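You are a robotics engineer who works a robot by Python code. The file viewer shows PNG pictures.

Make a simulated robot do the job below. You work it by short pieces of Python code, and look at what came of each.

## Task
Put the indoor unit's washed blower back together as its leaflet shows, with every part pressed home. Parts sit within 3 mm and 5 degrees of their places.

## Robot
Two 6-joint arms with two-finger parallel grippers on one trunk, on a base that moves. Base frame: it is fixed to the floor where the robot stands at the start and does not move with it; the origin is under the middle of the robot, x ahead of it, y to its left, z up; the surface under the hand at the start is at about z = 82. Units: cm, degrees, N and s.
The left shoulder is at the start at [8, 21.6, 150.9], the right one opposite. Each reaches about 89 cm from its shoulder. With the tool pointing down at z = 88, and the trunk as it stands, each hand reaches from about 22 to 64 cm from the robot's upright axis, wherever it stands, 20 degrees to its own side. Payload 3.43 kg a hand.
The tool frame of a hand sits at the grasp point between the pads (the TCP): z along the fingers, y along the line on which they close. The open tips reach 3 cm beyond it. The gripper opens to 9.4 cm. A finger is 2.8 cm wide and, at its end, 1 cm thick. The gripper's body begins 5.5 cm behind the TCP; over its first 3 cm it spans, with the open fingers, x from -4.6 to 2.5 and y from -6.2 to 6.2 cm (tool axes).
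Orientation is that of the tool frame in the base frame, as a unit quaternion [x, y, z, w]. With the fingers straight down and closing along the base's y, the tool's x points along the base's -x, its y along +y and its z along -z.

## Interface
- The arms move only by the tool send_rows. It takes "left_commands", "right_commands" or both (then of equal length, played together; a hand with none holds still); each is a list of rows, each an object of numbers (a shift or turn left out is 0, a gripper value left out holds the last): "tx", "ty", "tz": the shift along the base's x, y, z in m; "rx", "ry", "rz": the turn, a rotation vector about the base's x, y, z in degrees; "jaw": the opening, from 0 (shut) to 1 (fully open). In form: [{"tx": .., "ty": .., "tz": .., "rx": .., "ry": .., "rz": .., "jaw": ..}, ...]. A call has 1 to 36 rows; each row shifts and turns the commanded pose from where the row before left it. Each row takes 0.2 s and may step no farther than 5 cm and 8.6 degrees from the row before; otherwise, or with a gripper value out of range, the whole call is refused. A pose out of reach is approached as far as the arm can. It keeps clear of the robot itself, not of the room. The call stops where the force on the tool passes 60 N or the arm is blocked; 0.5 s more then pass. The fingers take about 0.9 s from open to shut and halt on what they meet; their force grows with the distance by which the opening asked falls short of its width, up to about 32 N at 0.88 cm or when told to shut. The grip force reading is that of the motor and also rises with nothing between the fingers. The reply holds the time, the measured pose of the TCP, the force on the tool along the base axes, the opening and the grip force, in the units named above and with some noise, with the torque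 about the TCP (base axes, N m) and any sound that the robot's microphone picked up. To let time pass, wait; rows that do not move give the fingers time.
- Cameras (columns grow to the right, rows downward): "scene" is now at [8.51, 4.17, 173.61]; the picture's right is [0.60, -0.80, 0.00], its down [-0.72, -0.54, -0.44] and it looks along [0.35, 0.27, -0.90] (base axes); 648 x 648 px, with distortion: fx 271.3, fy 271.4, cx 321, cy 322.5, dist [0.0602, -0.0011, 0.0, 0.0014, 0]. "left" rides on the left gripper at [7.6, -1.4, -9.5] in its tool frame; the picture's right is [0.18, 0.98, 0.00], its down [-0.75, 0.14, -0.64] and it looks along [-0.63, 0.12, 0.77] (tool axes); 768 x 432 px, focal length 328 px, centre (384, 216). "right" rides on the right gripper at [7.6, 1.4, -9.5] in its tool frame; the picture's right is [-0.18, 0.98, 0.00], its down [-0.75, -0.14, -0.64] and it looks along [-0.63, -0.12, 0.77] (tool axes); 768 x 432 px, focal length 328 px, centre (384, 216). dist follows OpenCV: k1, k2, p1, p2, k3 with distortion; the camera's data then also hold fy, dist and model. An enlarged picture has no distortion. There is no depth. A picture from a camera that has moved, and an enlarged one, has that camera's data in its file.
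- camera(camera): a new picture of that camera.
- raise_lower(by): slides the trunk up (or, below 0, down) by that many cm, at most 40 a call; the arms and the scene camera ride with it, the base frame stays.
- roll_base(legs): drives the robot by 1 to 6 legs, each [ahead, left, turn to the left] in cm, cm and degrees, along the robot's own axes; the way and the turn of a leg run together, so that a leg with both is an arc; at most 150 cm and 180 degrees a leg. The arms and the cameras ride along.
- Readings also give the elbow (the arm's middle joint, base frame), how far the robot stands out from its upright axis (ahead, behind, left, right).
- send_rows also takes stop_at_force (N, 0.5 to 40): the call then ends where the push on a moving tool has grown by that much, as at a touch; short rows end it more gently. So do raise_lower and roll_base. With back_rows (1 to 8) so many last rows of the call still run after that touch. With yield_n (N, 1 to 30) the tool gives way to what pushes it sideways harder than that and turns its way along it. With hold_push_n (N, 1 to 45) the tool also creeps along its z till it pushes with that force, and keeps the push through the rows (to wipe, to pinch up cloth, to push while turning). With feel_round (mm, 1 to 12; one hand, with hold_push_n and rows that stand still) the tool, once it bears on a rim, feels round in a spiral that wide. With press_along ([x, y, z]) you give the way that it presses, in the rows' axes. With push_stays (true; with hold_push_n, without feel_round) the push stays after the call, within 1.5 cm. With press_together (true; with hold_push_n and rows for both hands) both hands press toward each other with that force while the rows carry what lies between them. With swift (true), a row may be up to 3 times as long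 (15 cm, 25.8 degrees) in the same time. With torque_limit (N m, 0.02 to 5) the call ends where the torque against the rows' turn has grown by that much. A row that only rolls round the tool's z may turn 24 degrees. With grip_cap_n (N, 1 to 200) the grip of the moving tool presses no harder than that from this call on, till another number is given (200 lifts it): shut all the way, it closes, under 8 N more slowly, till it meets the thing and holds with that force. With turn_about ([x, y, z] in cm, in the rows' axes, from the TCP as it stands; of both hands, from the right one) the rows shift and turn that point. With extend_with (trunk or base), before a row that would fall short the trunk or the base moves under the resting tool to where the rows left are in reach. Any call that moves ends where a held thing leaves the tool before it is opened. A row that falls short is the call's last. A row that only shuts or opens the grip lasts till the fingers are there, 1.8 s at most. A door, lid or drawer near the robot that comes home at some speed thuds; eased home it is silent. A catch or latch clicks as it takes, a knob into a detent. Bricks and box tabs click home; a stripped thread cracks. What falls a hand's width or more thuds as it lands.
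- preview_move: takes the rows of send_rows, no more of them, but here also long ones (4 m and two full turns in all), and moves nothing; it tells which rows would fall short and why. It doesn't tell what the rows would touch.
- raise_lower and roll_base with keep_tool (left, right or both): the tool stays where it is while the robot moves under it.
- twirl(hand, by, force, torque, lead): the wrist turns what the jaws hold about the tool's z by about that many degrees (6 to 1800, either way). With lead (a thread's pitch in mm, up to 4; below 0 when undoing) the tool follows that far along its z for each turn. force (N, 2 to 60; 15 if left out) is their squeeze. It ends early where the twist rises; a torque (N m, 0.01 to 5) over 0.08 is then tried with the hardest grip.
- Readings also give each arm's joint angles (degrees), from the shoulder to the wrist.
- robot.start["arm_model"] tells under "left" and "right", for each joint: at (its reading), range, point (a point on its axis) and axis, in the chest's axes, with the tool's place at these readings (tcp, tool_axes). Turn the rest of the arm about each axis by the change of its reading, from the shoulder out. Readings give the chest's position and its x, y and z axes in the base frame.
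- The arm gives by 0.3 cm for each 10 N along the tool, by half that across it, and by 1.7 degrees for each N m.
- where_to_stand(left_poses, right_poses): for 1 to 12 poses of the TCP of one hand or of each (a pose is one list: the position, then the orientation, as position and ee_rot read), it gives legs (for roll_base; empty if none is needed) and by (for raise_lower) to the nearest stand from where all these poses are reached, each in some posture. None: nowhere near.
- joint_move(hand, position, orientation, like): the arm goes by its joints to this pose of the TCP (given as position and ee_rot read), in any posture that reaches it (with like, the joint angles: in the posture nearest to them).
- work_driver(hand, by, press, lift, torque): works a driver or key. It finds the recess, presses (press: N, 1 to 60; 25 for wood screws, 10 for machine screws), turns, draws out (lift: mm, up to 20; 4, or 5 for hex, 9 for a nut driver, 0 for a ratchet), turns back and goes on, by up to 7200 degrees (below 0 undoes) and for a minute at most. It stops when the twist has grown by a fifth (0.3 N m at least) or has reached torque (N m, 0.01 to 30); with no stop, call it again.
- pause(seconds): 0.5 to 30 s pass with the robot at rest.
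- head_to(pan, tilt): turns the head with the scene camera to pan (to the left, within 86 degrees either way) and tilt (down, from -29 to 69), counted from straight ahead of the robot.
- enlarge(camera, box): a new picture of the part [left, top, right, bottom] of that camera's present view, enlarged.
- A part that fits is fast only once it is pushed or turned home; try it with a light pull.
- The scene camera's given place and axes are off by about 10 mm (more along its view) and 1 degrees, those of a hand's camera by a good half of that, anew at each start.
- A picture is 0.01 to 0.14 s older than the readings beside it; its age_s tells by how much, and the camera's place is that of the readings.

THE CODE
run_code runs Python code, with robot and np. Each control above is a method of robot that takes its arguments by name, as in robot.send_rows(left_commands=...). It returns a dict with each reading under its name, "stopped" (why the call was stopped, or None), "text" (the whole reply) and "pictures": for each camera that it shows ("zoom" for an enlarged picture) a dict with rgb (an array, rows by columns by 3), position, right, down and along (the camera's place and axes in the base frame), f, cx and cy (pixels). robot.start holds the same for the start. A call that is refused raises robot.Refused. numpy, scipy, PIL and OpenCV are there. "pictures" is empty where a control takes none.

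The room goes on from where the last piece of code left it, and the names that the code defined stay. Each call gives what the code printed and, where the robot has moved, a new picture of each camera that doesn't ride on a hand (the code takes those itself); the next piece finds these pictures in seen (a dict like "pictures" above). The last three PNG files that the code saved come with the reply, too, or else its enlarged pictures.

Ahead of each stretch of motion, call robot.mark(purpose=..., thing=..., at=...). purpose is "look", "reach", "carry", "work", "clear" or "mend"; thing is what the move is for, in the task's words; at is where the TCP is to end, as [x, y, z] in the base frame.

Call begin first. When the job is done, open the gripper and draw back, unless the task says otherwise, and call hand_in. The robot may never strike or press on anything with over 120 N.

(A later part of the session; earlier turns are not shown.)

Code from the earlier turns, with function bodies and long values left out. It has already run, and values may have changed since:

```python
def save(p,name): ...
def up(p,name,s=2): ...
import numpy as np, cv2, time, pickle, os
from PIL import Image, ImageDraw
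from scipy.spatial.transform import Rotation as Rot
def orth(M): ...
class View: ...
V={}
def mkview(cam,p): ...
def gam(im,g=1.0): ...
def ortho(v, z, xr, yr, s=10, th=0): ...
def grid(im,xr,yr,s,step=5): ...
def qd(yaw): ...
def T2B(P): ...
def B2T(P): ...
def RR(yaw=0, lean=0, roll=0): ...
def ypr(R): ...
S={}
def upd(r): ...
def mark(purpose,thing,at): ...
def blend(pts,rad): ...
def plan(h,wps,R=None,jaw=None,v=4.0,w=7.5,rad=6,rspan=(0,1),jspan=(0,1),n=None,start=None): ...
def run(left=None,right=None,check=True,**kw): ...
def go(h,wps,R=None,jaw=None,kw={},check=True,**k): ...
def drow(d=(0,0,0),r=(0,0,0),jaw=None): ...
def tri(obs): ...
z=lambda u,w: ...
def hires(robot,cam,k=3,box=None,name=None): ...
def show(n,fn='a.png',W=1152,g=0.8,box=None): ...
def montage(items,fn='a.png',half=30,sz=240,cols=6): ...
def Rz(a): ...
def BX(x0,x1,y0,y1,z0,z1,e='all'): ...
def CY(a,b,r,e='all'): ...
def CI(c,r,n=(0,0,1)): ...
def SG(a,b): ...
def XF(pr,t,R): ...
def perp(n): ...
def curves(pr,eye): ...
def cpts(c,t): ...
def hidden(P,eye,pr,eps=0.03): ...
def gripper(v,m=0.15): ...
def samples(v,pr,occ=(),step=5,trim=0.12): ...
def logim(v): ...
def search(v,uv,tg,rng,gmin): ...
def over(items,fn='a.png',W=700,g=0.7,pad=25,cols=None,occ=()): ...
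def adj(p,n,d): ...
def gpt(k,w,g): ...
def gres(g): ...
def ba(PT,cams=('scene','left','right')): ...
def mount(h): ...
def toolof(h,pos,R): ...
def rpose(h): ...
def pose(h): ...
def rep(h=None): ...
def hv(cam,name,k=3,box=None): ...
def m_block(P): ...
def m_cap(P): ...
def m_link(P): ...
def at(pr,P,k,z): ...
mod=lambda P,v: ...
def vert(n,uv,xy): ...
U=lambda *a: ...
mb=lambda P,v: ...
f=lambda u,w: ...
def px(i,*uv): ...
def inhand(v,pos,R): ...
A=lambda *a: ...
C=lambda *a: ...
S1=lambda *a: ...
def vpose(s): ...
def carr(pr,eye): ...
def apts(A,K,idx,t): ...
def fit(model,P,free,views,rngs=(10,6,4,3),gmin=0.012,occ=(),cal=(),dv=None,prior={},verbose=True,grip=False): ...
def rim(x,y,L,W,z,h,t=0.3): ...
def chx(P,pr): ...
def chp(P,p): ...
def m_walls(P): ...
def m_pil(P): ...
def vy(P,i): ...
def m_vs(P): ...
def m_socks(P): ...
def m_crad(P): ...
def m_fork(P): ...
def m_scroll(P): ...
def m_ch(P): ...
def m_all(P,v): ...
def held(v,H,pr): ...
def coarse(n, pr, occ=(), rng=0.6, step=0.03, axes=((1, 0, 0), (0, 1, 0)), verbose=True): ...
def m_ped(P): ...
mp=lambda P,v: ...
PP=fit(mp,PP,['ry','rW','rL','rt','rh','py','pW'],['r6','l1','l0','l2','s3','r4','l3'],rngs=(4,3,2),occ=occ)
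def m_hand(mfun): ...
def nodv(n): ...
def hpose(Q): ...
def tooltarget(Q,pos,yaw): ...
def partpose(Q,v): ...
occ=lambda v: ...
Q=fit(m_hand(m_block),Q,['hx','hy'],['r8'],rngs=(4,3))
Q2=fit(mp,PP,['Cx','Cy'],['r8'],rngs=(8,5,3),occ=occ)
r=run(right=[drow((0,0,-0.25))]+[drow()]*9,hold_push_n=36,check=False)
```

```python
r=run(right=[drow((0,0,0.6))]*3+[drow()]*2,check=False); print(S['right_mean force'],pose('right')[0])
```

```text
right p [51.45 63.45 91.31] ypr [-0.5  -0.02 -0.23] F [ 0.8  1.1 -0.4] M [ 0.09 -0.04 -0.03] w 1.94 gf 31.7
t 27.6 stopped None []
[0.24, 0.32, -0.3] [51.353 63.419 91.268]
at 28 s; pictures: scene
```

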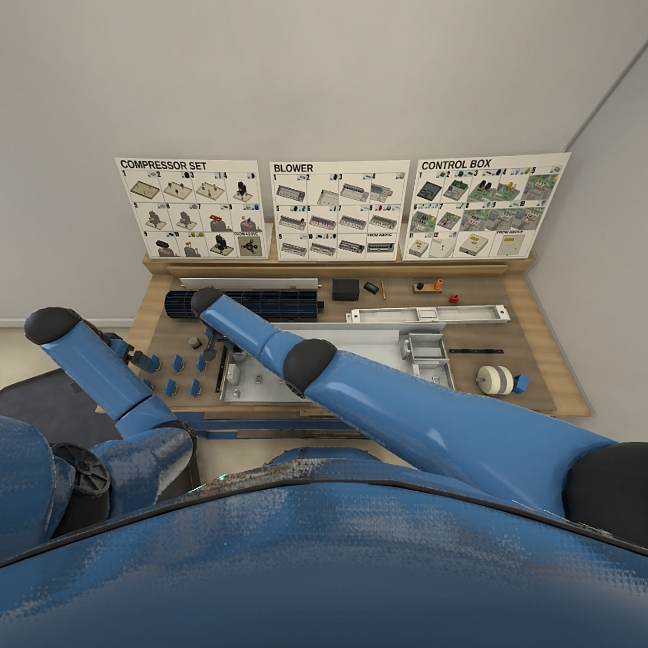

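```python
def m_wheel(P):
    R=P['wR'];L=P['wLn']
    o=[CY((0,-L/2,0),(0,L/2,0),R,'none')]
    for i in range(9): 
        y=-L/2+0.1+i*(L-0.2)/8
        o+=[CI((0,y-0.1,0),R+0.04,(0,1,0)),CI((0,y+0.1,0),R+0.04,(0,1,0))]
    o+=[CY((0,-L/2,0),(0,-L/2-P['hubL'],0),P['hubR']),CY((0,L/2,0),(0,L/2+P['shL'],0),P['shR'])]
    return o
def pose6(P,k): return (P[k+'x'],P[k+'y'],P[k+'z']),Rot.from_euler('ZYX',[P[k+'a'],P.get(k+'pa',0),P.get(k+'ra',0)],degrees=True).as_matrix()
mw=lambda P,v: XF(m_wheel(P),*pose6(P,'W'))
print(tri([('s3',A(207,357)),('l2',(538*2,395*2))]), V['s1'].hit(S1(77,146),86.9))
W=dict(wR=3.85,wLn=48.0,hubL=2.0,hubR=1.2,shL=2.6,shR=0.35,Wx=67.6,Wy=62.2,Wz=86.9,Wa=0,Wpa=0,Wra=0)
over([('s3',mw(W,0)),('r6',mw(W,0)),('s1',mw(W,0))],W=900,cols=2,g=0.6)
```

```text
(array([67.353, 90.042, 87.77 ]), array([0.057, 0.057])) [67.613 37.602 86.9  ]
at 28 s; pictures: a.png
```

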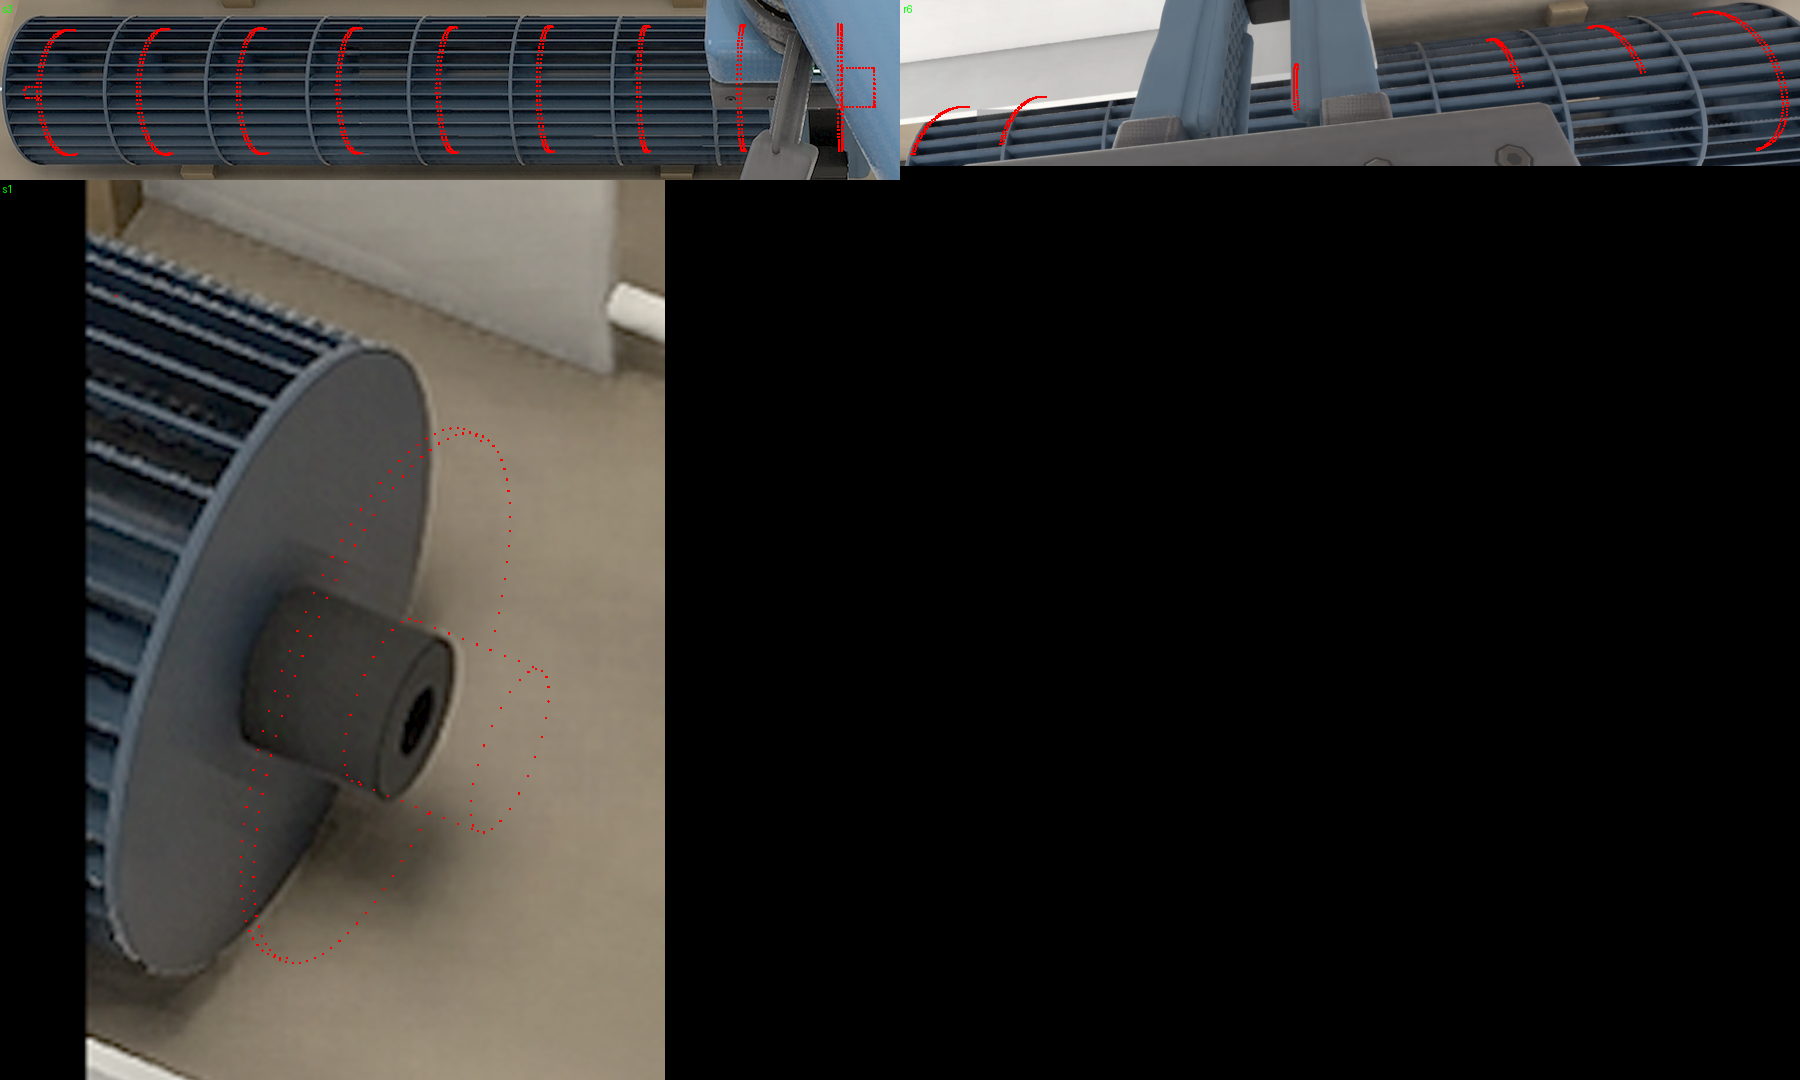

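```python
print(V['s1'].hit(px(2,(418,720)),87.6))
W.update(wR=4.4,Wz=87.6,Wx=67.3,Wy=63.8,shL=2.3)
vw=['s3','s1','r4','r5','r6','l0','l2']
W=fit(mw,W,['Wx','Wy','Wz','Wa','wR'],vw,rngs=(16,12,8),occ=m_ch(PP))
W=fit(mw,W,['Wx','Wy','Wz','Wa','wR','wLn','hubL','hubR','shL','shR'],vw,rngs=(8,5,3),occ=m_ch(PP))
c=lambda y:(W['Wx'],W['Wy']+y,W['Wz'])
over([('s1',mw(W,0),c(-24),6),('r6',mw(W,0),c(20),8),('l2',mw(W,0),c(22),6)],W=520,g=0.6)
```

```text
[67.043 37.343 87.6  ]
Wx=67.17 Wy=63.62 Wz=87.69 Wa=-0.07(0.03) wR=4.41
  s3:n656 med0.38 s1:n118 med0.92 r4:n650 med0.95 r5:n377 med1.47 r6:n336 med1.85 l0:n567 med0.86 l2:n157 med1.20
Wx=67.13 Wy=63.58 Wz=87.68 Wa=-0.25(0.03) wR=4.46 wLn=47.98 hubL=2.23 hubR=1.21(0.03) shL=2.29(0.61) shR=0.28(0.83)
  s3:n627 med0.24 s1:n120 med0.30 r4:n658 med0.58 r5:n377 med0.68 r6:n299 med1.24 l0:n574 med0.64 l2:n153 med0.46
at 28 s; pictures: a.png
```

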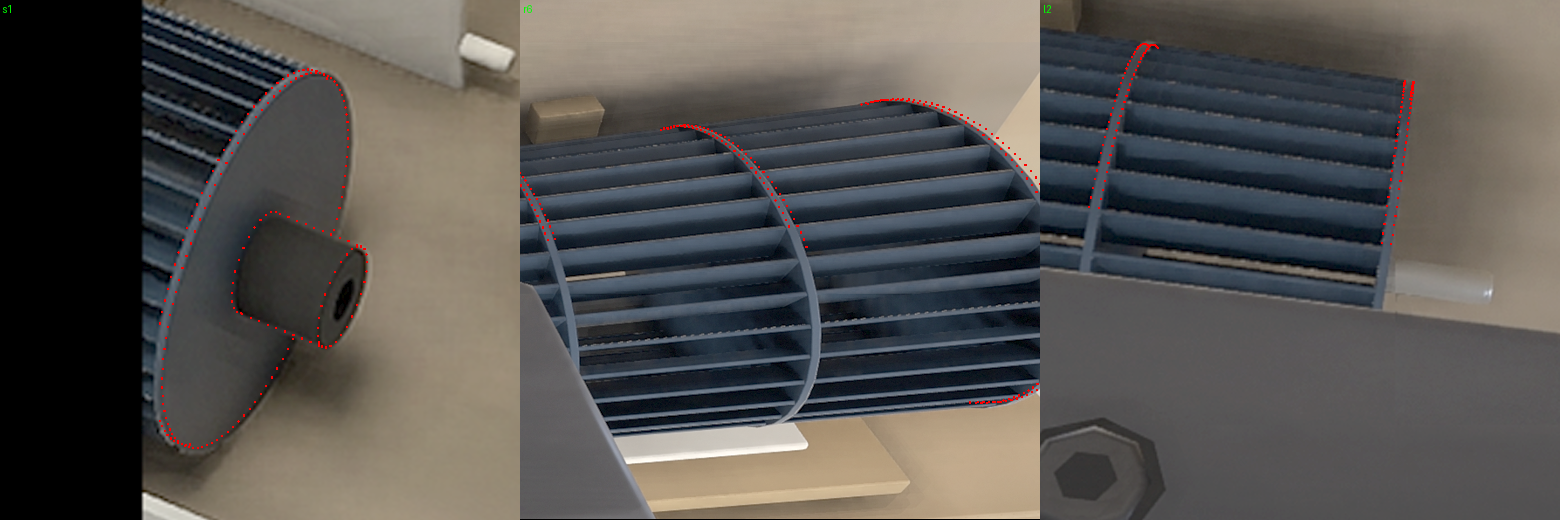

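```python
mark('clear','bearing block',(51.4,63.4,96))
r=run(right=[drow((0,0,-0.5)),drow(),drow(jaw=3.3)],check=False)
r=upd(robot.raise_lower(by=5)); rep()
mark('reach','fan wheel',(67.13,63.58,89.0))
Rr=plan('right',[(51,35,98.5),(49,2,98.5)],RR(0),7.6,v=4.6,rad=12)
Ll=[{}]*3+plan('left',[(67.13,63.58,97.0)],RR(-90.25),v=3.5)
print(len(Rr),len(Ll))
r=run(left=Ll,right=Rr)
hv('left','l4',3); hv('right','r9',3); hv('scene','s4',6,[150,270,480,425])
show('l4','a.png',1000); show('r9','b.png',1152)
```

```text
right p [51.43 63.47 90.79] ypr [-0.62 -0.02 -0.23] F [ 0.5 -0.2  0.6] M [ 0.01 -0.    0.01] w 3.32 gf 0.1
t 28.7 stopped None []
left p [ 43.1   88.82 100.78] ypr [-0.05 -0.    0.  ] F [-0.4 -0.   0.4] M [-0.01  0.   -0.01] w 9.38 gf 0.1
right p [51.42 63.49 95.66] ypr [-0.62 -0.02 -0.23] F [ 0.3 -0.2  0.4] M [ 0.03 -0.02  0.  ] w 3.32 gf 0.0
t 29.9 stopped None []
16 18
left p [66.95 63.49 97.19] ypr [-90.21  -0.22   0.26] F [-0.6 -0.4  0.7] M [0.01 0.01 0.  ] w 9.38 gf 0.1
right p [48.96  2.04 98.59] ypr [-0.04  0.44 -0.27] F [-0.7 -0.4  0.2] M [0.01 0.02 0.01] w 7.61 gf 0.0
t 34.0 stopped None []
l4 tool [67.01 63.59 96.98] [-90.14  -0.24   0.24] tries 1
r9 tool [49.02  2.01 98.54] [-0.08  0.35 -0.19] tries 1
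at 34 s; pictures: scene, a.png, b.png
```

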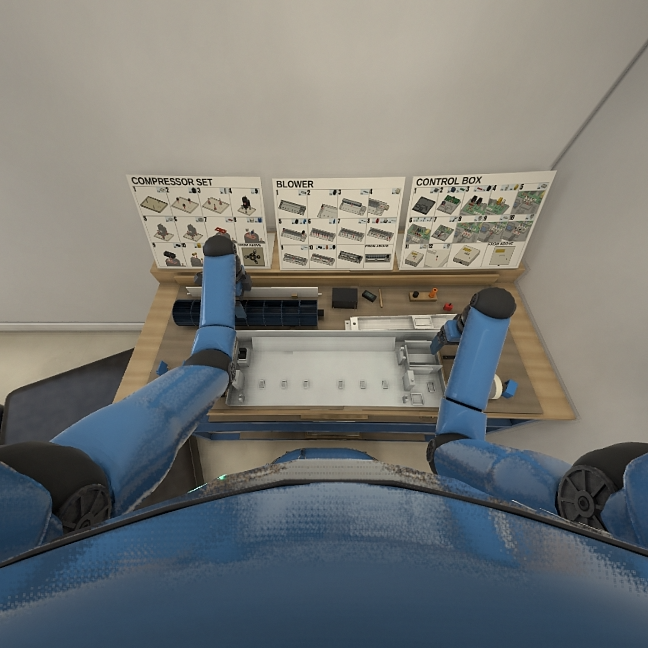

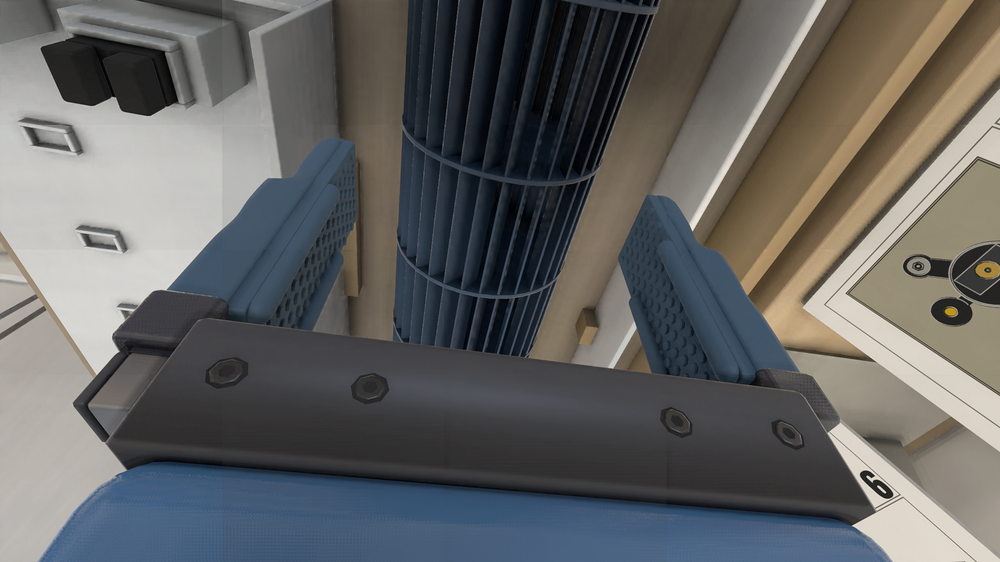

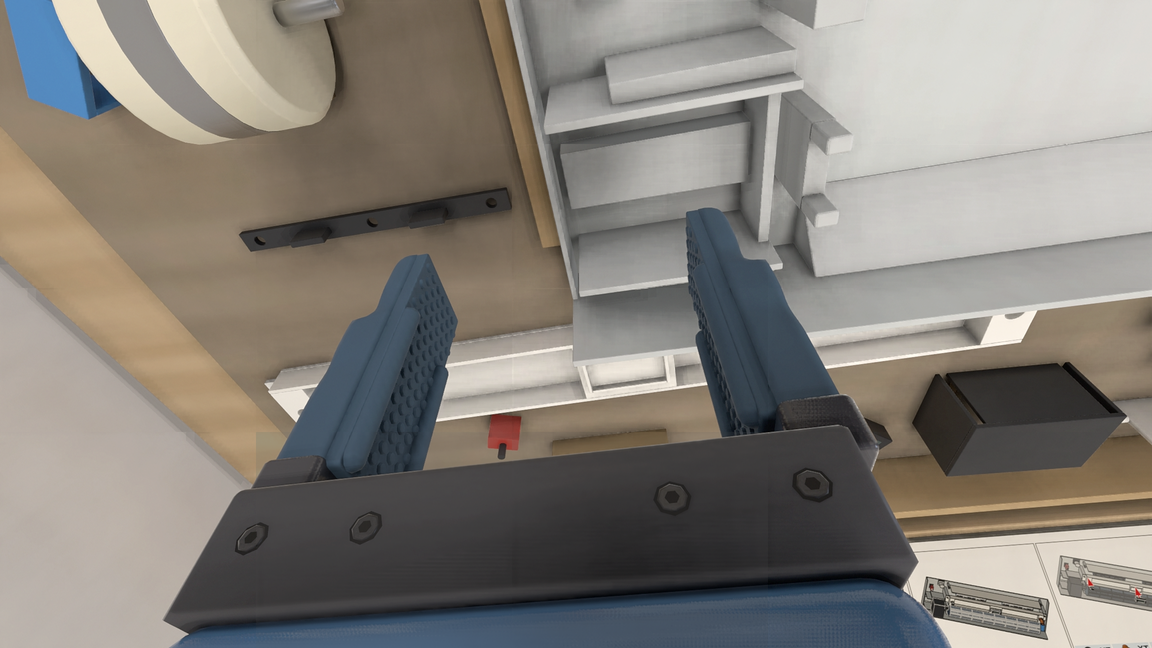

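```python
def gripper(v,m=0.15):
    if v.cam=='scene': return []
    w=v.w/2; g=[BX(-4.6,2.45+m,-4.95,4.95,-8,-5.5+m,'none'),BX(-4.6,2.7,-4.9,4.9,-25,-7.4,'none')]
    for s in (1,-1):
        g+=[BX(-1.4-m,1.4+m,s*(w+0.02),s*(w+1.0+m),0,3+m,'none'),BX(-1.4-m,1.4+m,s*(w-0.08),s*(w+1.5+m),-7,1.4,'none'),BX(-1.6-m,1.6+m,s*(w),s*(w+1.6+m),-7,-4.3,'none')]
    return XF(g,*v.tool)
def m_wheel(P):
    R=P['wR'];L=P['wLn'];t=P['wrt']
    o=[CY((0,-L/2,0),(0,L/2,0),R-0.05,'none')]
    for i in range(9): 
        y=-L/2+t/2+i*(L-t)/8
        o+=[CI((0,y-t/2,0),R,(0,1,0)),CI((0,y+t/2,0),R,(0,1,0))]
    o+=[CY((0,-L/2,0),(0,-L/2-P['hubL'],0),P['hubR']),CY((0,L/2,0),(0,L/2+P['shL'],0),P['shR'])]
    return o
W.update(wrt=0.2,wR=4.5)
vw=['s3','s1','s4','r4','r5','r6','l0','l2','l4']
W=fit(mw,W,['Wx','Wy','Wz','Wa','wR','wLn','hubL','hubR','shL','shR','wrt'],vw,rngs=(8,5,3),occ=m_ch(PP))
W2=fit(mw,W,['Wx','Wy'],['l4'],rngs=(8,5,3))
Q=dict(PP); Q.update(zip(['bx','by','bz'],chp(PP,(PP['ax'],PP['ry'],PP['pz'])))); Q['ba']=-0.4
Q=fit(lambda P,v: XF(m_block(P),*pose6(P,'b')),Q,['bx','by'],['l4'],occ=m_ch(PP))
over([('l4',mw(W2,0),c(0),8),('l2',mw(W,0),c(22),6),('s4',mw(W,0),c(-22),8)],W=520,g=0.6)
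```

```text
Wx=67.14 Wy=63.57 Wz=87.65 Wa=-0.35(0.03) wR=4.54 wLn=48.01 hubL=2.20 hubR=1.17 shL=2.36(0.15) shR=0.37(0.03) wrt=0.22
  s3:n627 med0.19 s1:n120 med0.25 s4:n599 med0.21 r4:n667 med0.40 r5:n451 med0.52 r6:n427 med1.46 l0:n624 med0.40 l2:n273 med0.30 l4:n249 med1.25
Wx=67.23 Wy=63.64
  l4:n304 med1.00
bx=51.53 by=63.44
  l4:n346 med0.65
at 34 s; pictures: a.png
```

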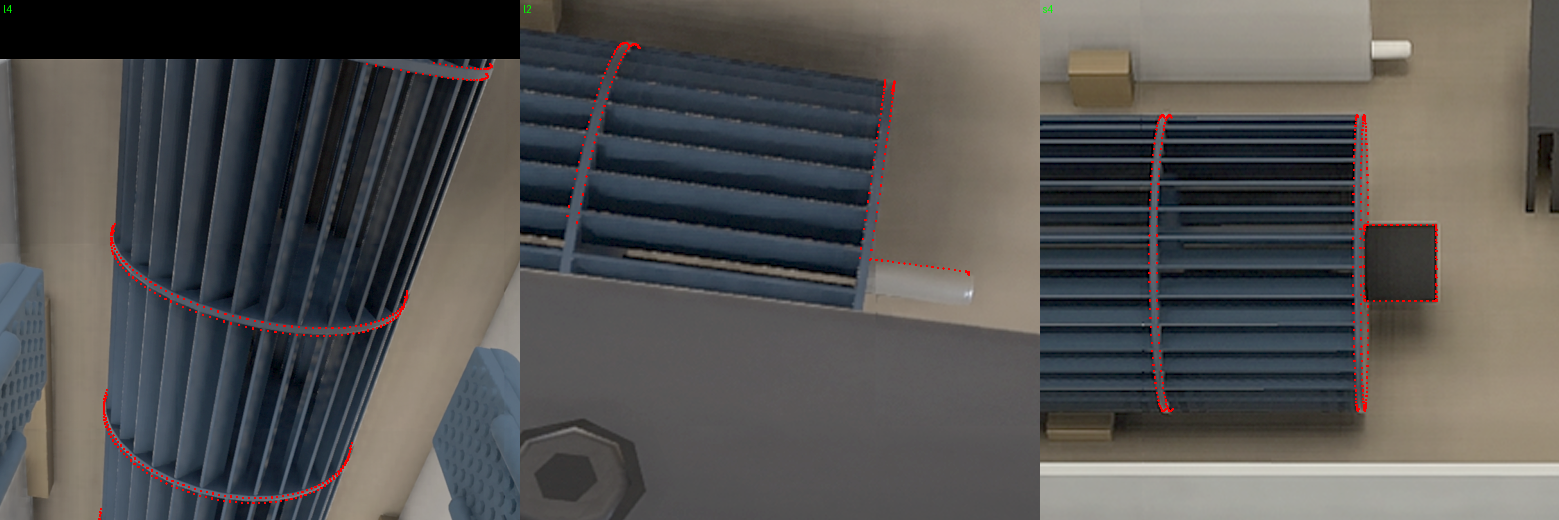

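```python
def nopic():
    Image.new('RGB',(28,28)).save('n.png')
r=go('left',(67.22,63.57,92.8),RR(-90.35),v=2)
hv('left','l5',3,[200,0,600,290])
d=coarse('l5',mw(W,0),rng=1.0,step=0.05); W2=dict(W); W2['Wx']+=d[0]; W2['Wy']+=d[1]
W2=fit(mw,W2,['Wx','Wy'],['l5'],rngs=(8,5,3))
over([('l5',mw(W2,0),c(0),8)],W=600,g=0.6)
```

```text
left p [67.15 63.52 92.94] ypr [-90.46   0.38  -0.28] F [-0.  -0.1  0.3] M [-0.    0.03 -0.02] w 9.38 gf 0.0
t 35.2 stopped None []
l5 tool [67.21 63.5  92.82] [-90.61   0.28  -0.36] tries 1
coarse l5 [0.05 0.   0.  ] peak/median 2.33
Wx=67.19 Wy=63.54
  l5:n272 med0.97
at 35 s; pictures: scene, a.png
```

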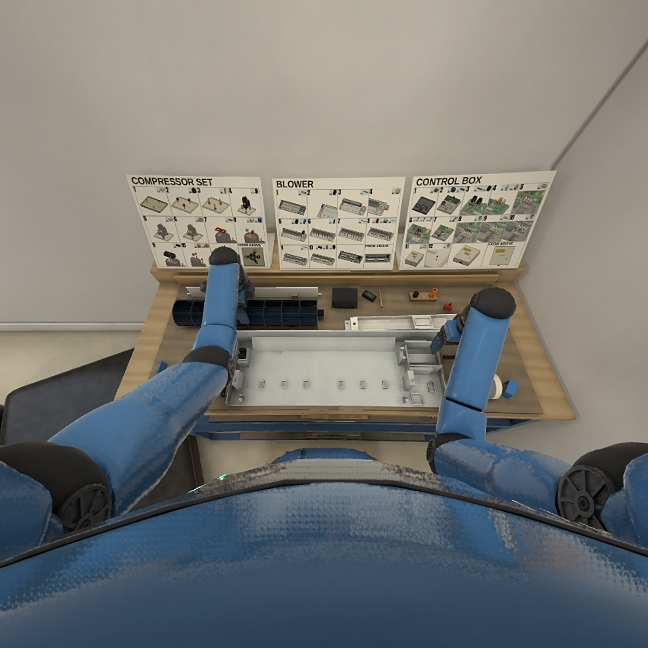

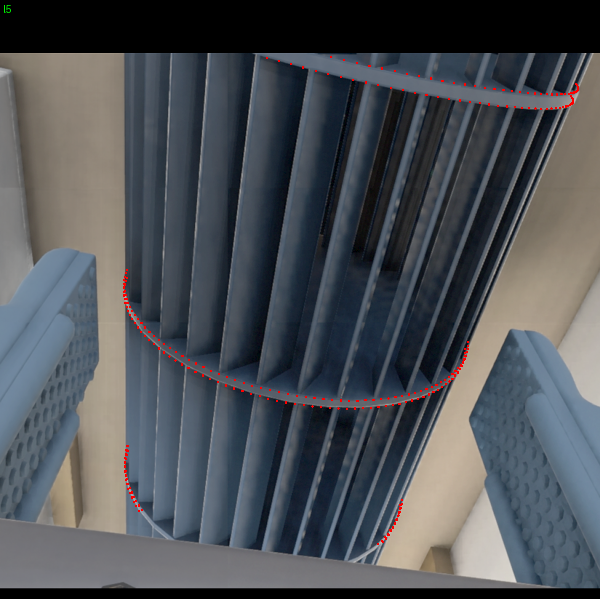

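```python
r=run(left=[drow((0,0,-0.48))]*8,stop_at_force=8)
if r['stopped'] is None:
    r=run(left=[drow(jaw=0),drow()],grip_cap_n=25,check=False)
    hv('left','l6',3,[200,0,600,290]); hv('scene','s5',6,[160,270,340,370])
    W3=fit(mw,W,['Wx','Wy','Wa'],['s5'],rngs=(5,3))
    over([('l6',mw(W3,0),c(0),8),('s5',mw(W3,0))],W=700,g=0.6)
```

```text
left p [67.18 63.5  89.22] ypr [-90.46   0.22  -0.26] F [-0.7 -0.1 -0.2] M [-0.01  0.02  0.  ] w 9.38 gf 0.0
t 37.1 stopped None []
left p [67.13 63.48 89.19] ypr [-90.46   0.22  -0.26] F [-0.   0.3  0.1] M [0.03 0.01 0.  ] w 9.26 gf 25.4
t 38.0 stopped None []
l6 tool [67.21 63.47 89.05] [-90.52   0.45  -0.32] tries 1
Wx=67.13(0.04) Wy=63.58 Wa=-0.30(0.12)
  s5:n581 med0.22
at 38 s; pictures: scene, a.png
```

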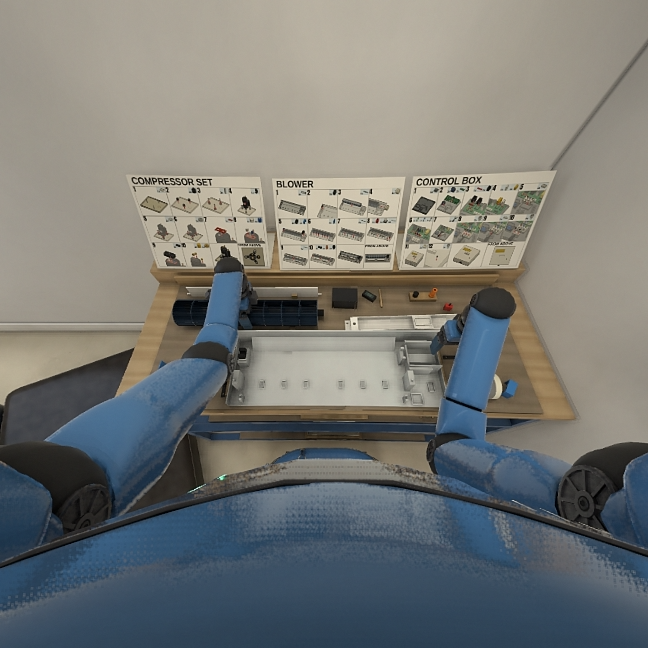

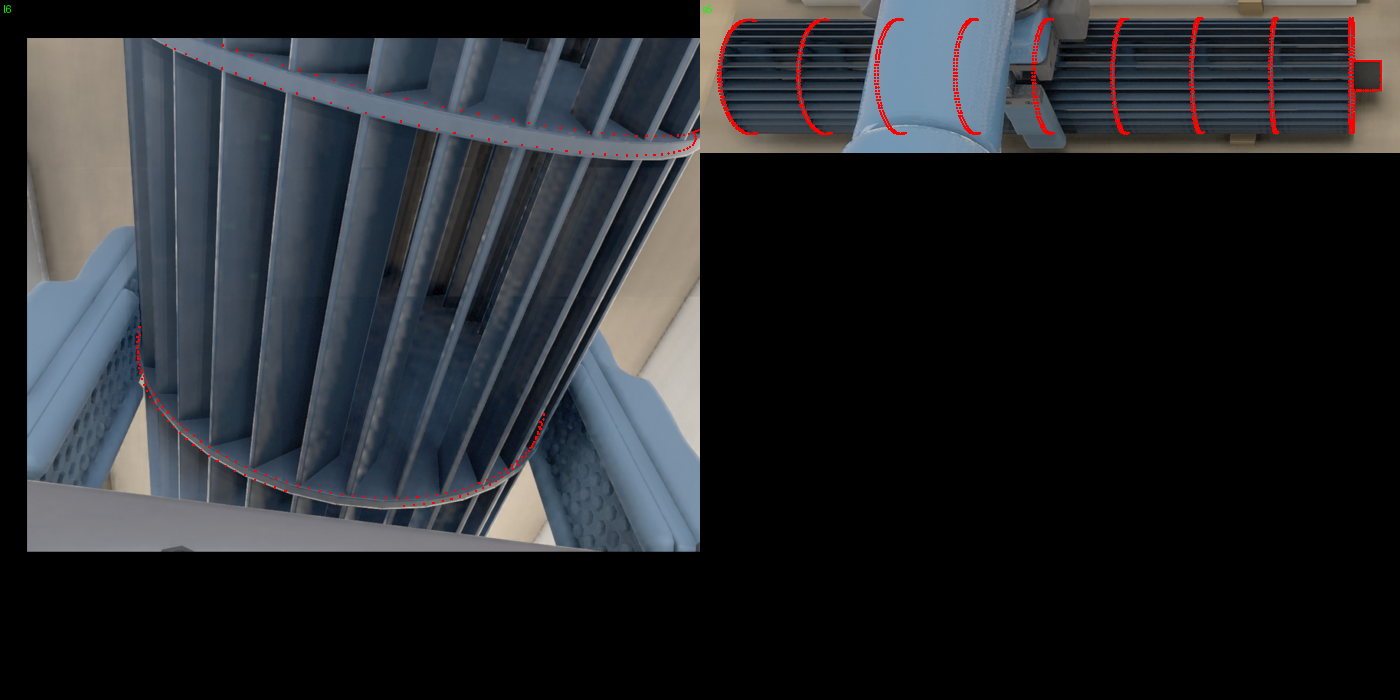

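```python
mark('carry','fan wheel',(51.25,37.7,90.2))
HW=inhand(V['l6'],*pose6(W3,'W'))
r=go('left',V['l6'].tool[0]+[0,0,3.5],None,v=1.5)
hv('scene','s6',6,[160,270,340,370]); hv('left','l7',3,[200,0,600,290])
def setW(W,v):
    p=v.tool[0]+v.tool[1]@HW[0]; e=Rot.from_matrix(v.tool[1]@HW[1]).as_euler('ZYX',degrees=True); W=dict(W); W.update(Wx=p[0],Wy=p[1],Wz=p[2],Wa=e[0],Wpa=e[1],Wra=e[2]); print('pred',p,e); return W
W4=setW(W,V['l7'])
W4=fit(mw,W4,['Wx','Wy','Wz','Wa','Wra'],['s6','l7'],rngs=(8,5,3))
over([('s6',mw(W4,0))],W=1100,g=0.6)
```

```text
left p [67.28 63.55 92.78] ypr [-90.62   0.46  -0.37] F [-0.1 -0.2 -3.1] M [ 0.03 -0.03 -0.03] w 9.26 gf 25.1
t 39.7 stopped None []
l7 tool [67.17 63.54 92.76] [-90.69   0.23  -0.25] tries 1
pred [67.093 63.65  91.357] [-0.48  -0.071  0.227]
Wx=67.14 Wy=63.60 Wz=91.35 Wa=-0.43(0.08) Wra=-0.05(0.13)
  s6:n600 med0.19 l7:n200 med0.88
at 40 s; pictures: scene, a.png
```

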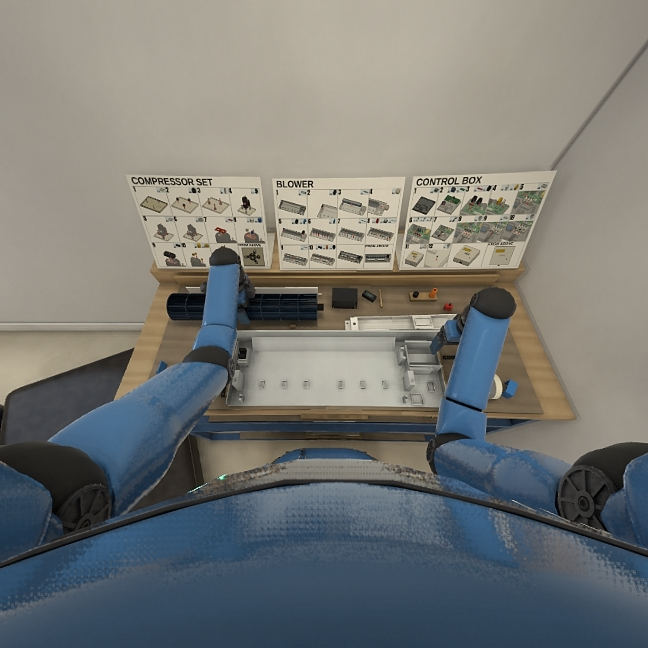

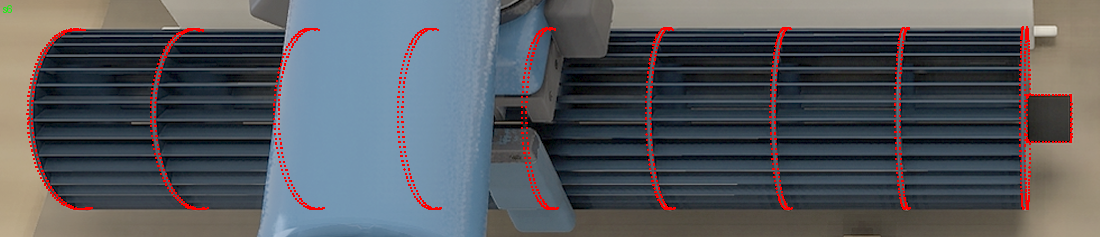

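```python
HW=inhand(V['l7'],*pose6(W4,'W'))
def tgt(H,pos,R): Rt=R@H[1].T; return np.array(pos)-Rt@H[0],Rt
pw=chp(PP,(PP['ax'],37.7,88.8)); pt,Rt=tgt(HW,pw,Rz(PP['Ca'])); print(pw,pt,ypr(Rt))
r=go('left',[(67.17,63.54,98.8),(pt[0],pt[1],98.4),pt+[0,0,2.6]],Rt,v=3.0,rad=[3.5,3])
hv('scene','s7',6,[200,290,470,400]); hv('left','l8',3); hv('right','r10',3,[300,0,768,290])
W5=setW(W4,V['l8'])
W5=fit(mw,W5,['Wx','Wy','Wz','Wa','Wra'],['s7','l8','r10'],rngs=(8,5,3))
blk=chx(PP,XF(m_block(PP),(PP['ax'],PP['ry'],PP['pz']),np.eye(3)))
over([('s7',mw(W5,0)+blk,(51.4,62,90),6),('r10',mw(W5,0)+chx(PP,m_crad(PP)),(51,12,90),5)],W=600,g=0.7)
```

```text
[51.201 37.656 88.8  ] [51.237 37.6   90.214] [-90.698   0.177  -0.324]
left p [51.18 37.5  92.71] ypr [-90.62   0.38  -0.28] F [ 0.3 -0.8 -3.4] M [0.02 0.03 0.01] w 9.26 gf 25.8
t 43.3 stopped None []
l8 tool [51.2  37.51 92.62] [-90.61   0.29  -0.35] tries 1
r10 tool [49.06  1.99 98.49] [-0.09  0.33 -0.18] tries 1
pred [51.158 37.56  91.205] [-0.35   0.031 -0.11 ]
Wx=51.17 Wy=37.55 Wz=91.22 Wa=-0.53(0.03) Wra=-0.11(0.05)
  s7:n603 med0.41 l8:n207 med0.82 r10:n412 med0.62
at 43 s; pictures: scene, a.png
```

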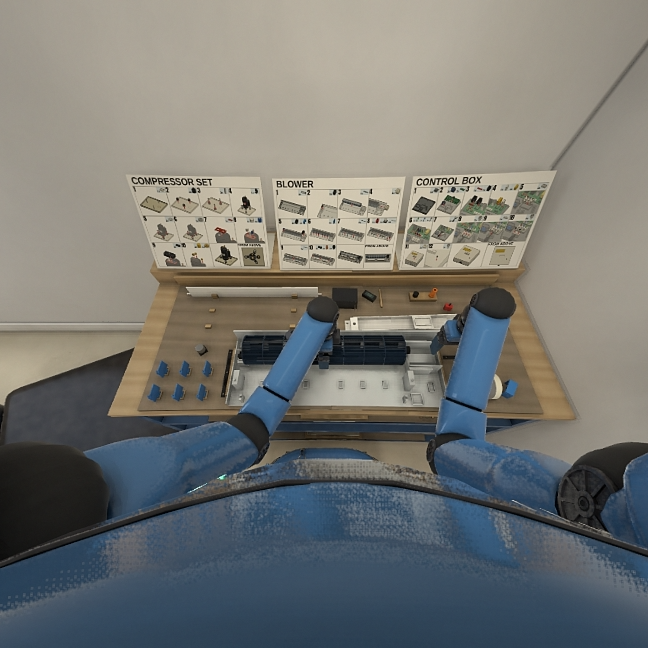

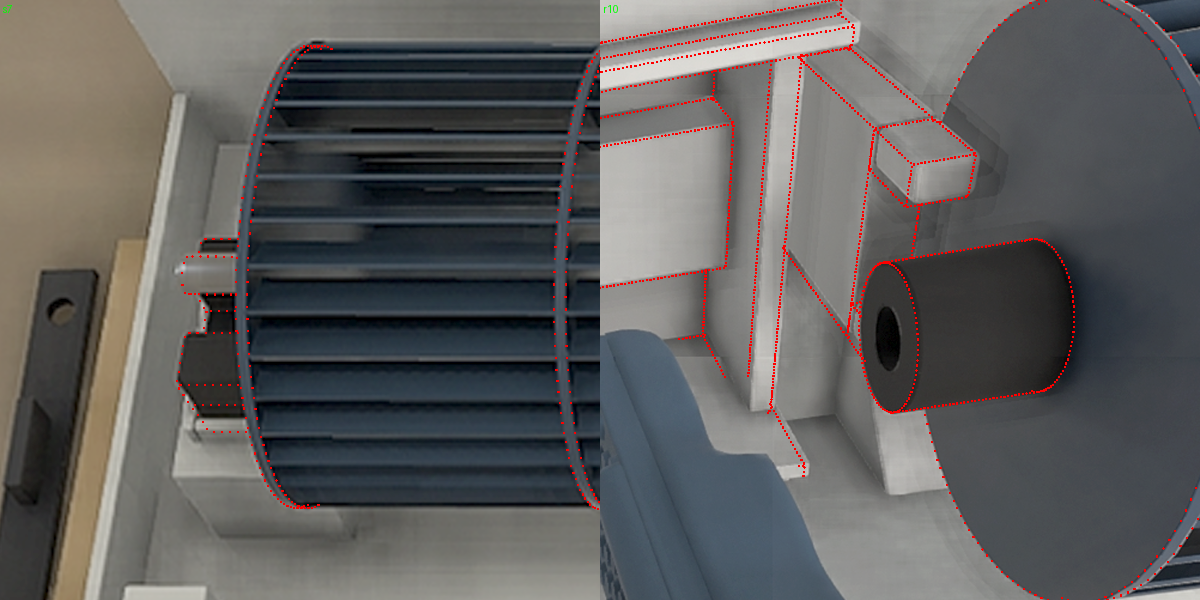

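```python
r=run(left=[drow((0.03,0.12,-0.45))]+[drow((0,0,-0.45))]*4+[drow((0,0,-0.25))]*3,stop_at_force=8)
hv('scene','s8',6,[200,290,470,400]); hv('right','r11',3,[300,0,768,290]); hv('left','l9',3,[200,0,600,290])
W6=setW(W5,V['l9'])
W6=fit(mw,W6,['Wx','Wy','Wz','Wa','Wra'],['s8','r11'],rngs=(8,5,3),occ=m_ch(PP)+blk)
over([('s8',mw(W6,0)+blk,(51.4,62,90),6),('r11',mw(W6,0)+chx(PP,m_crad(PP)),(51,12,90),5)],W=600,g=0.7)
```

```text
left p [51.3  37.74 90.37] ypr [-90.62   0.4   -0.12] F [-0.1  0.8 -1.7] M [-0.05 -0.01 -0.04] w 9.26 gf 25.6
t 45.5 stopped stopped in row 8 (left hand): the force on the tool changed by as much as was asked; the commanded pose now lies on the row's line, as far along as the tool got ["stopped in row 8 (left hand): the force on the tool changed by as much as was asked; the commanded pose now lies on the row's line, as far along as the tool got"]
r11 tool [49.03  2.01 98.5 ] [-0.1   0.33 -0.18] tries 1
l9 tool [51.23 37.68 90.28] [-90.68   0.36  -0.32] tries 1
pred [51.191 37.731 88.866] [-0.42  -0.007 -0.186]
Wx=51.20(0.03) Wy=37.72 Wz=88.92(0.05) Wa=-0.54(0.08) Wra=0.05(0.12)
  s8:n581 med0.22 r11:n447 med0.60
at 45 s; pictures: scene, a.png
```

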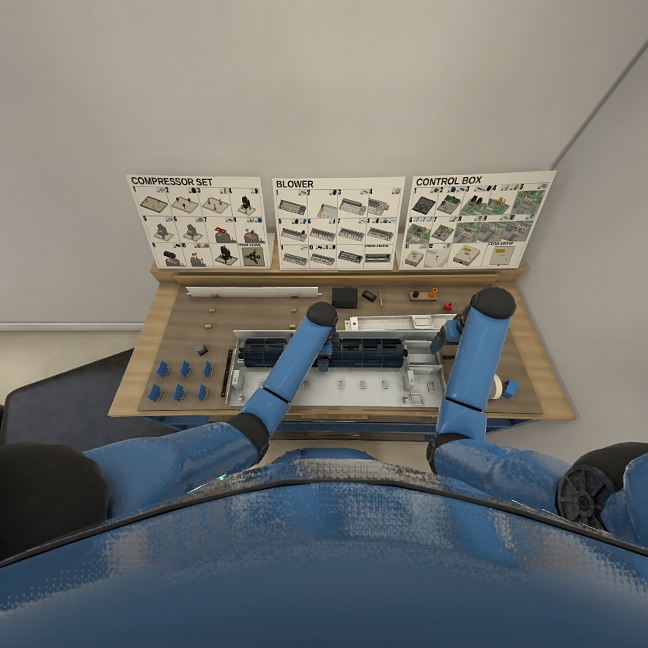

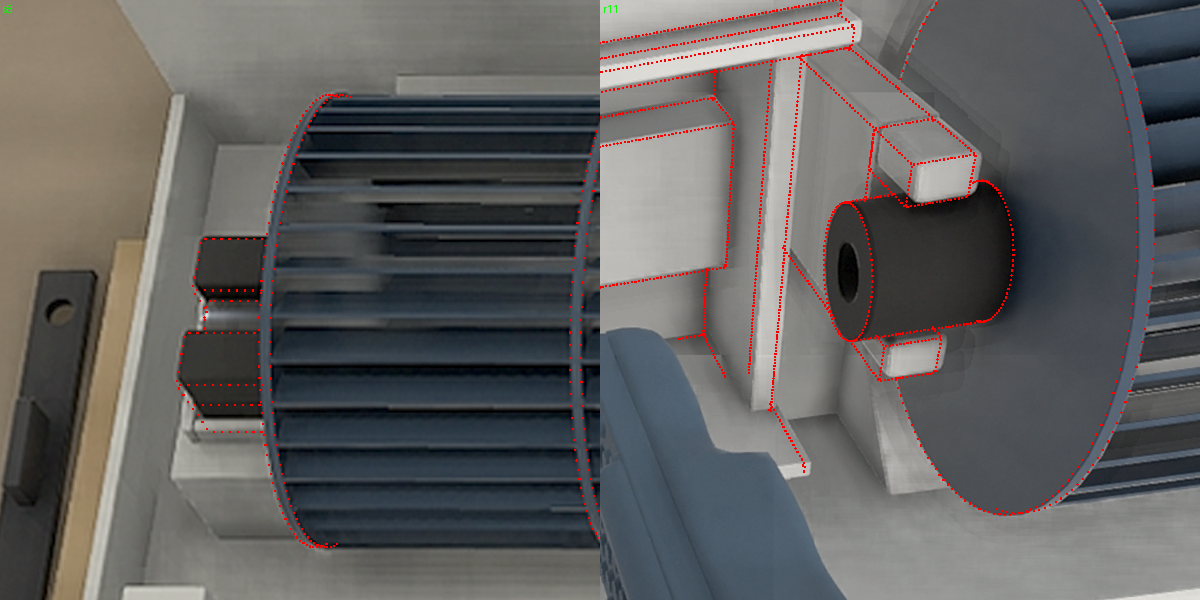

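```python
mark('work','fan wheel',(51.25,37.7,90.2))
r=run(left=[drow()]*4,hold_push_n=15,check=False); print(pose('left')[0])
def m_motor(P):
    R,L,c=P['mR'],P['mL'],P['mc']; r2=P['mR2']
    return [CY((0,-L/2+c,0),(0,L/2-c,0),R),CY((0,-L/2,0),(0,L/2,0),r2,'none'),CI((0,-L/2,0),r2,(0,1,0)),CI((0,L/2,0),r2,(0,1,0)),
            CI((0,P['mb'],0),R+0.02,(0,1,0)),CI((0,-P['mb'],0),R+0.02,(0,1,0)),CY((0,L/2,0),(0,L/2+P['msL'],0),P['msR'])]
mm=lambda P,v: XF(m_motor(P),*pose6(P,'M'))
M=dict(mR=3.8,mL=6.0,mc=0.5,mR2=3.3,mb=0.8,msL=2.3,msR=0.4,Mx=41.7,My=-10.6,Mz=86.8,Ma=0,Mpa=0,Mra=0)
print(tri([('s3',C(962,936)),('s1',S1(591,816)),('r9',(343*2,6*2))]))
over([('s1',mm(M,0)),('s3',mm(M,0)),('r9',mm(M,0)),('r1',mm(M,0))],W=390,g=0.9)
```

```text
left p [51.29 37.74 90.35] ypr [-90.62   0.41   0.05] F [ 0.4  2.6 12. ] M [ 0.01  0.02 -0.05] w 9.26 gf 25.3
t 46.4 stopped None []
[51.307 37.674 90.272]
(array([41.77 , -5.324, 86.403]), array([0.096, 0.012, 0.099]))
at 46 s; pictures: scene, a.png
```

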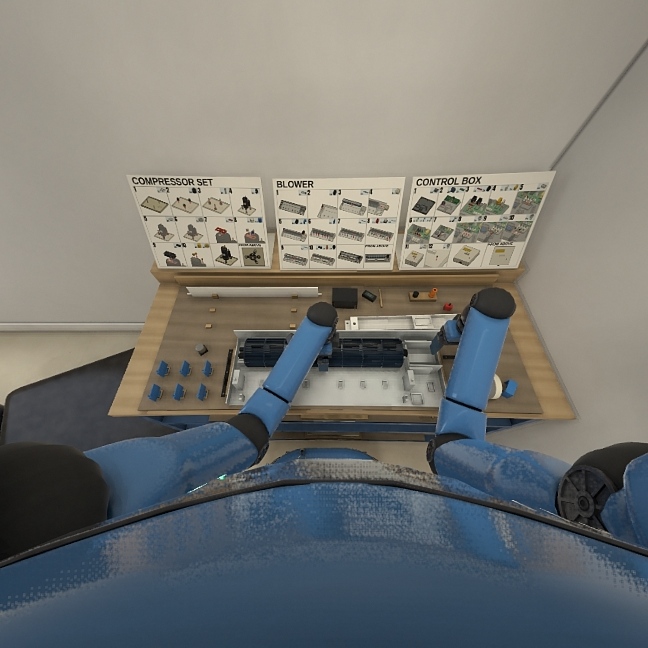

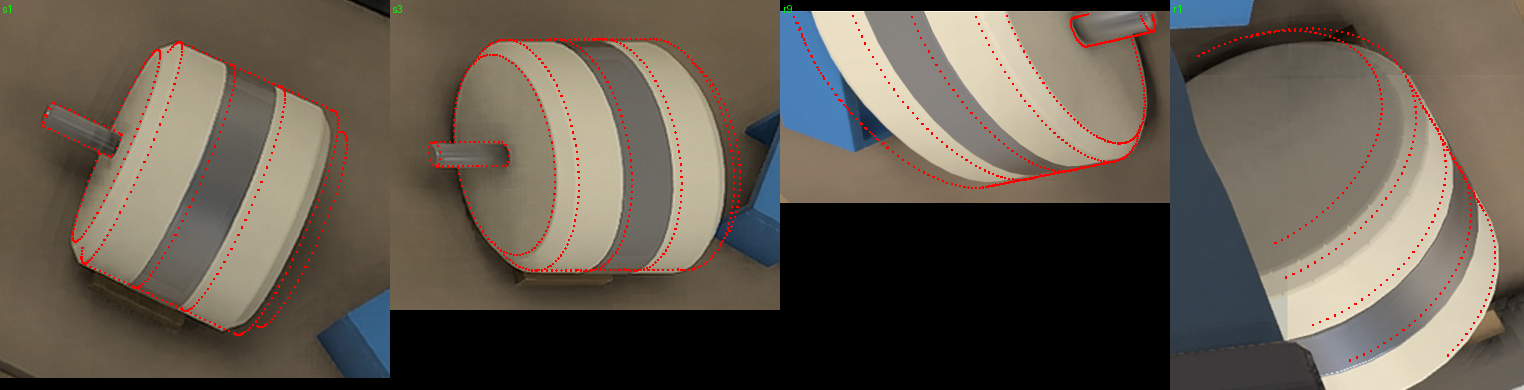

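```python
M.update(mL=5.4,My=-10.3,mc=0.4,mR2=3.35)
vw=['s1','s3','r9','r1','r0','s2']
oc=at(m_cap(PP),PP,'c',PP['zb'])
M=fit(mm,M,['Mx','My','Mz','Ma','mL'],vw,rngs=(10,6),occ=oc)
M=fit(mm,M,[k for k in M if k!='Mpa'],vw,rngs=(6,4,3),occ=oc)
over([('s1',mm(M,0)),('s3',mm(M,0)),('r9',mm(M,0)),('r1',mm(M,0))],W=390,g=0.9)
```

```text
Mx=41.63 My=-10.29 Mz=86.74 Ma=-0.13(0.13) mL=5.49
  s1:n265 med0.50 s3:n304 med0.55 r9:n359 med1.15 r1:n286 med0.80 r0:n93 med1.15 s2:n25 med0.42
mR=3.79 mL=5.47 mc=0.40 mR2=3.39 mb=0.81 msL=2.36 msR=0.38 Mx=41.63 My=-10.29 Mz=86.74 Ma=-0.21(0.15) Mra=-0.26(0.22)
  s1:n265 med0.45 s3:n299 med0.52 r9:n359 med0.72 r1:n282 med0.68 r0:n93 med1.04 s2:n25 med0.59
at 46 s; pictures: a.png
```

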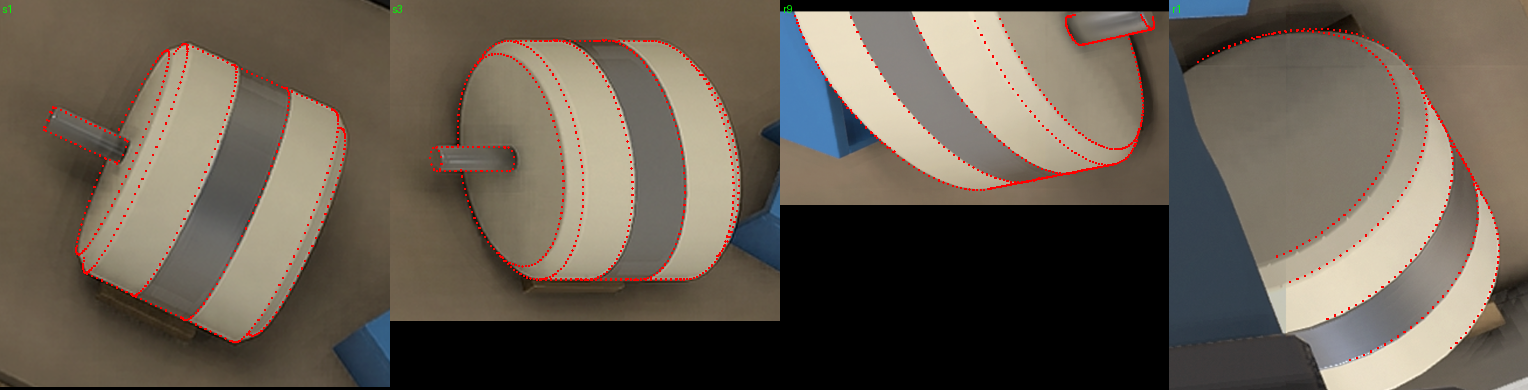

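```python
def locate(n,model,P,k,rng=1.5,free=None,occ=(),step=0.05):
    d=coarse(n,model(P,V[n]),occ,rng=rng,step=step); Q=dict(P); Q[k+'x']+=d[0]; Q[k+'y']+=d[1]
    return fit(model,Q,free or [k+'x',k+'y',k+'a'],[n],rngs=(8,5,3),occ=occ)
M.update(Mz=86.8,Mra=0)
mark('reach','motor',(41.63,-10.29,91.25))
r=go('right',[(41.63,-10.29,98),(41.63,-10.29,94.3)],RR(-0.2),7.4,v=3.5,rad=4)
hv('right','r12',3,[200,0,600,290]); M2=locate('r12',mm,M,'M')
over([('r12',mm(M2,0))],W=600,g=0.9,pad=60)
```

```text
right p [ 41.75 -10.24  94.46] ypr [-0.05 -0.12 -0.1 ] F [-0.  -0.1 -0.7] M [0.01 0.01 0.  ] w 7.42 gf 0.1
t 48.5 stopped None []
r12 tool [ 41.7  -10.11  94.37] [-0.   -0.11 -0.05] tries 1
coarse r12 [-0.05  0.2   0.  ] peak/median 4.75
Mx=41.56 My=-10.09 Ma=-0.47(0.16)
  r12:n575 med1.13
at 48 s; pictures: scene, a.png
```

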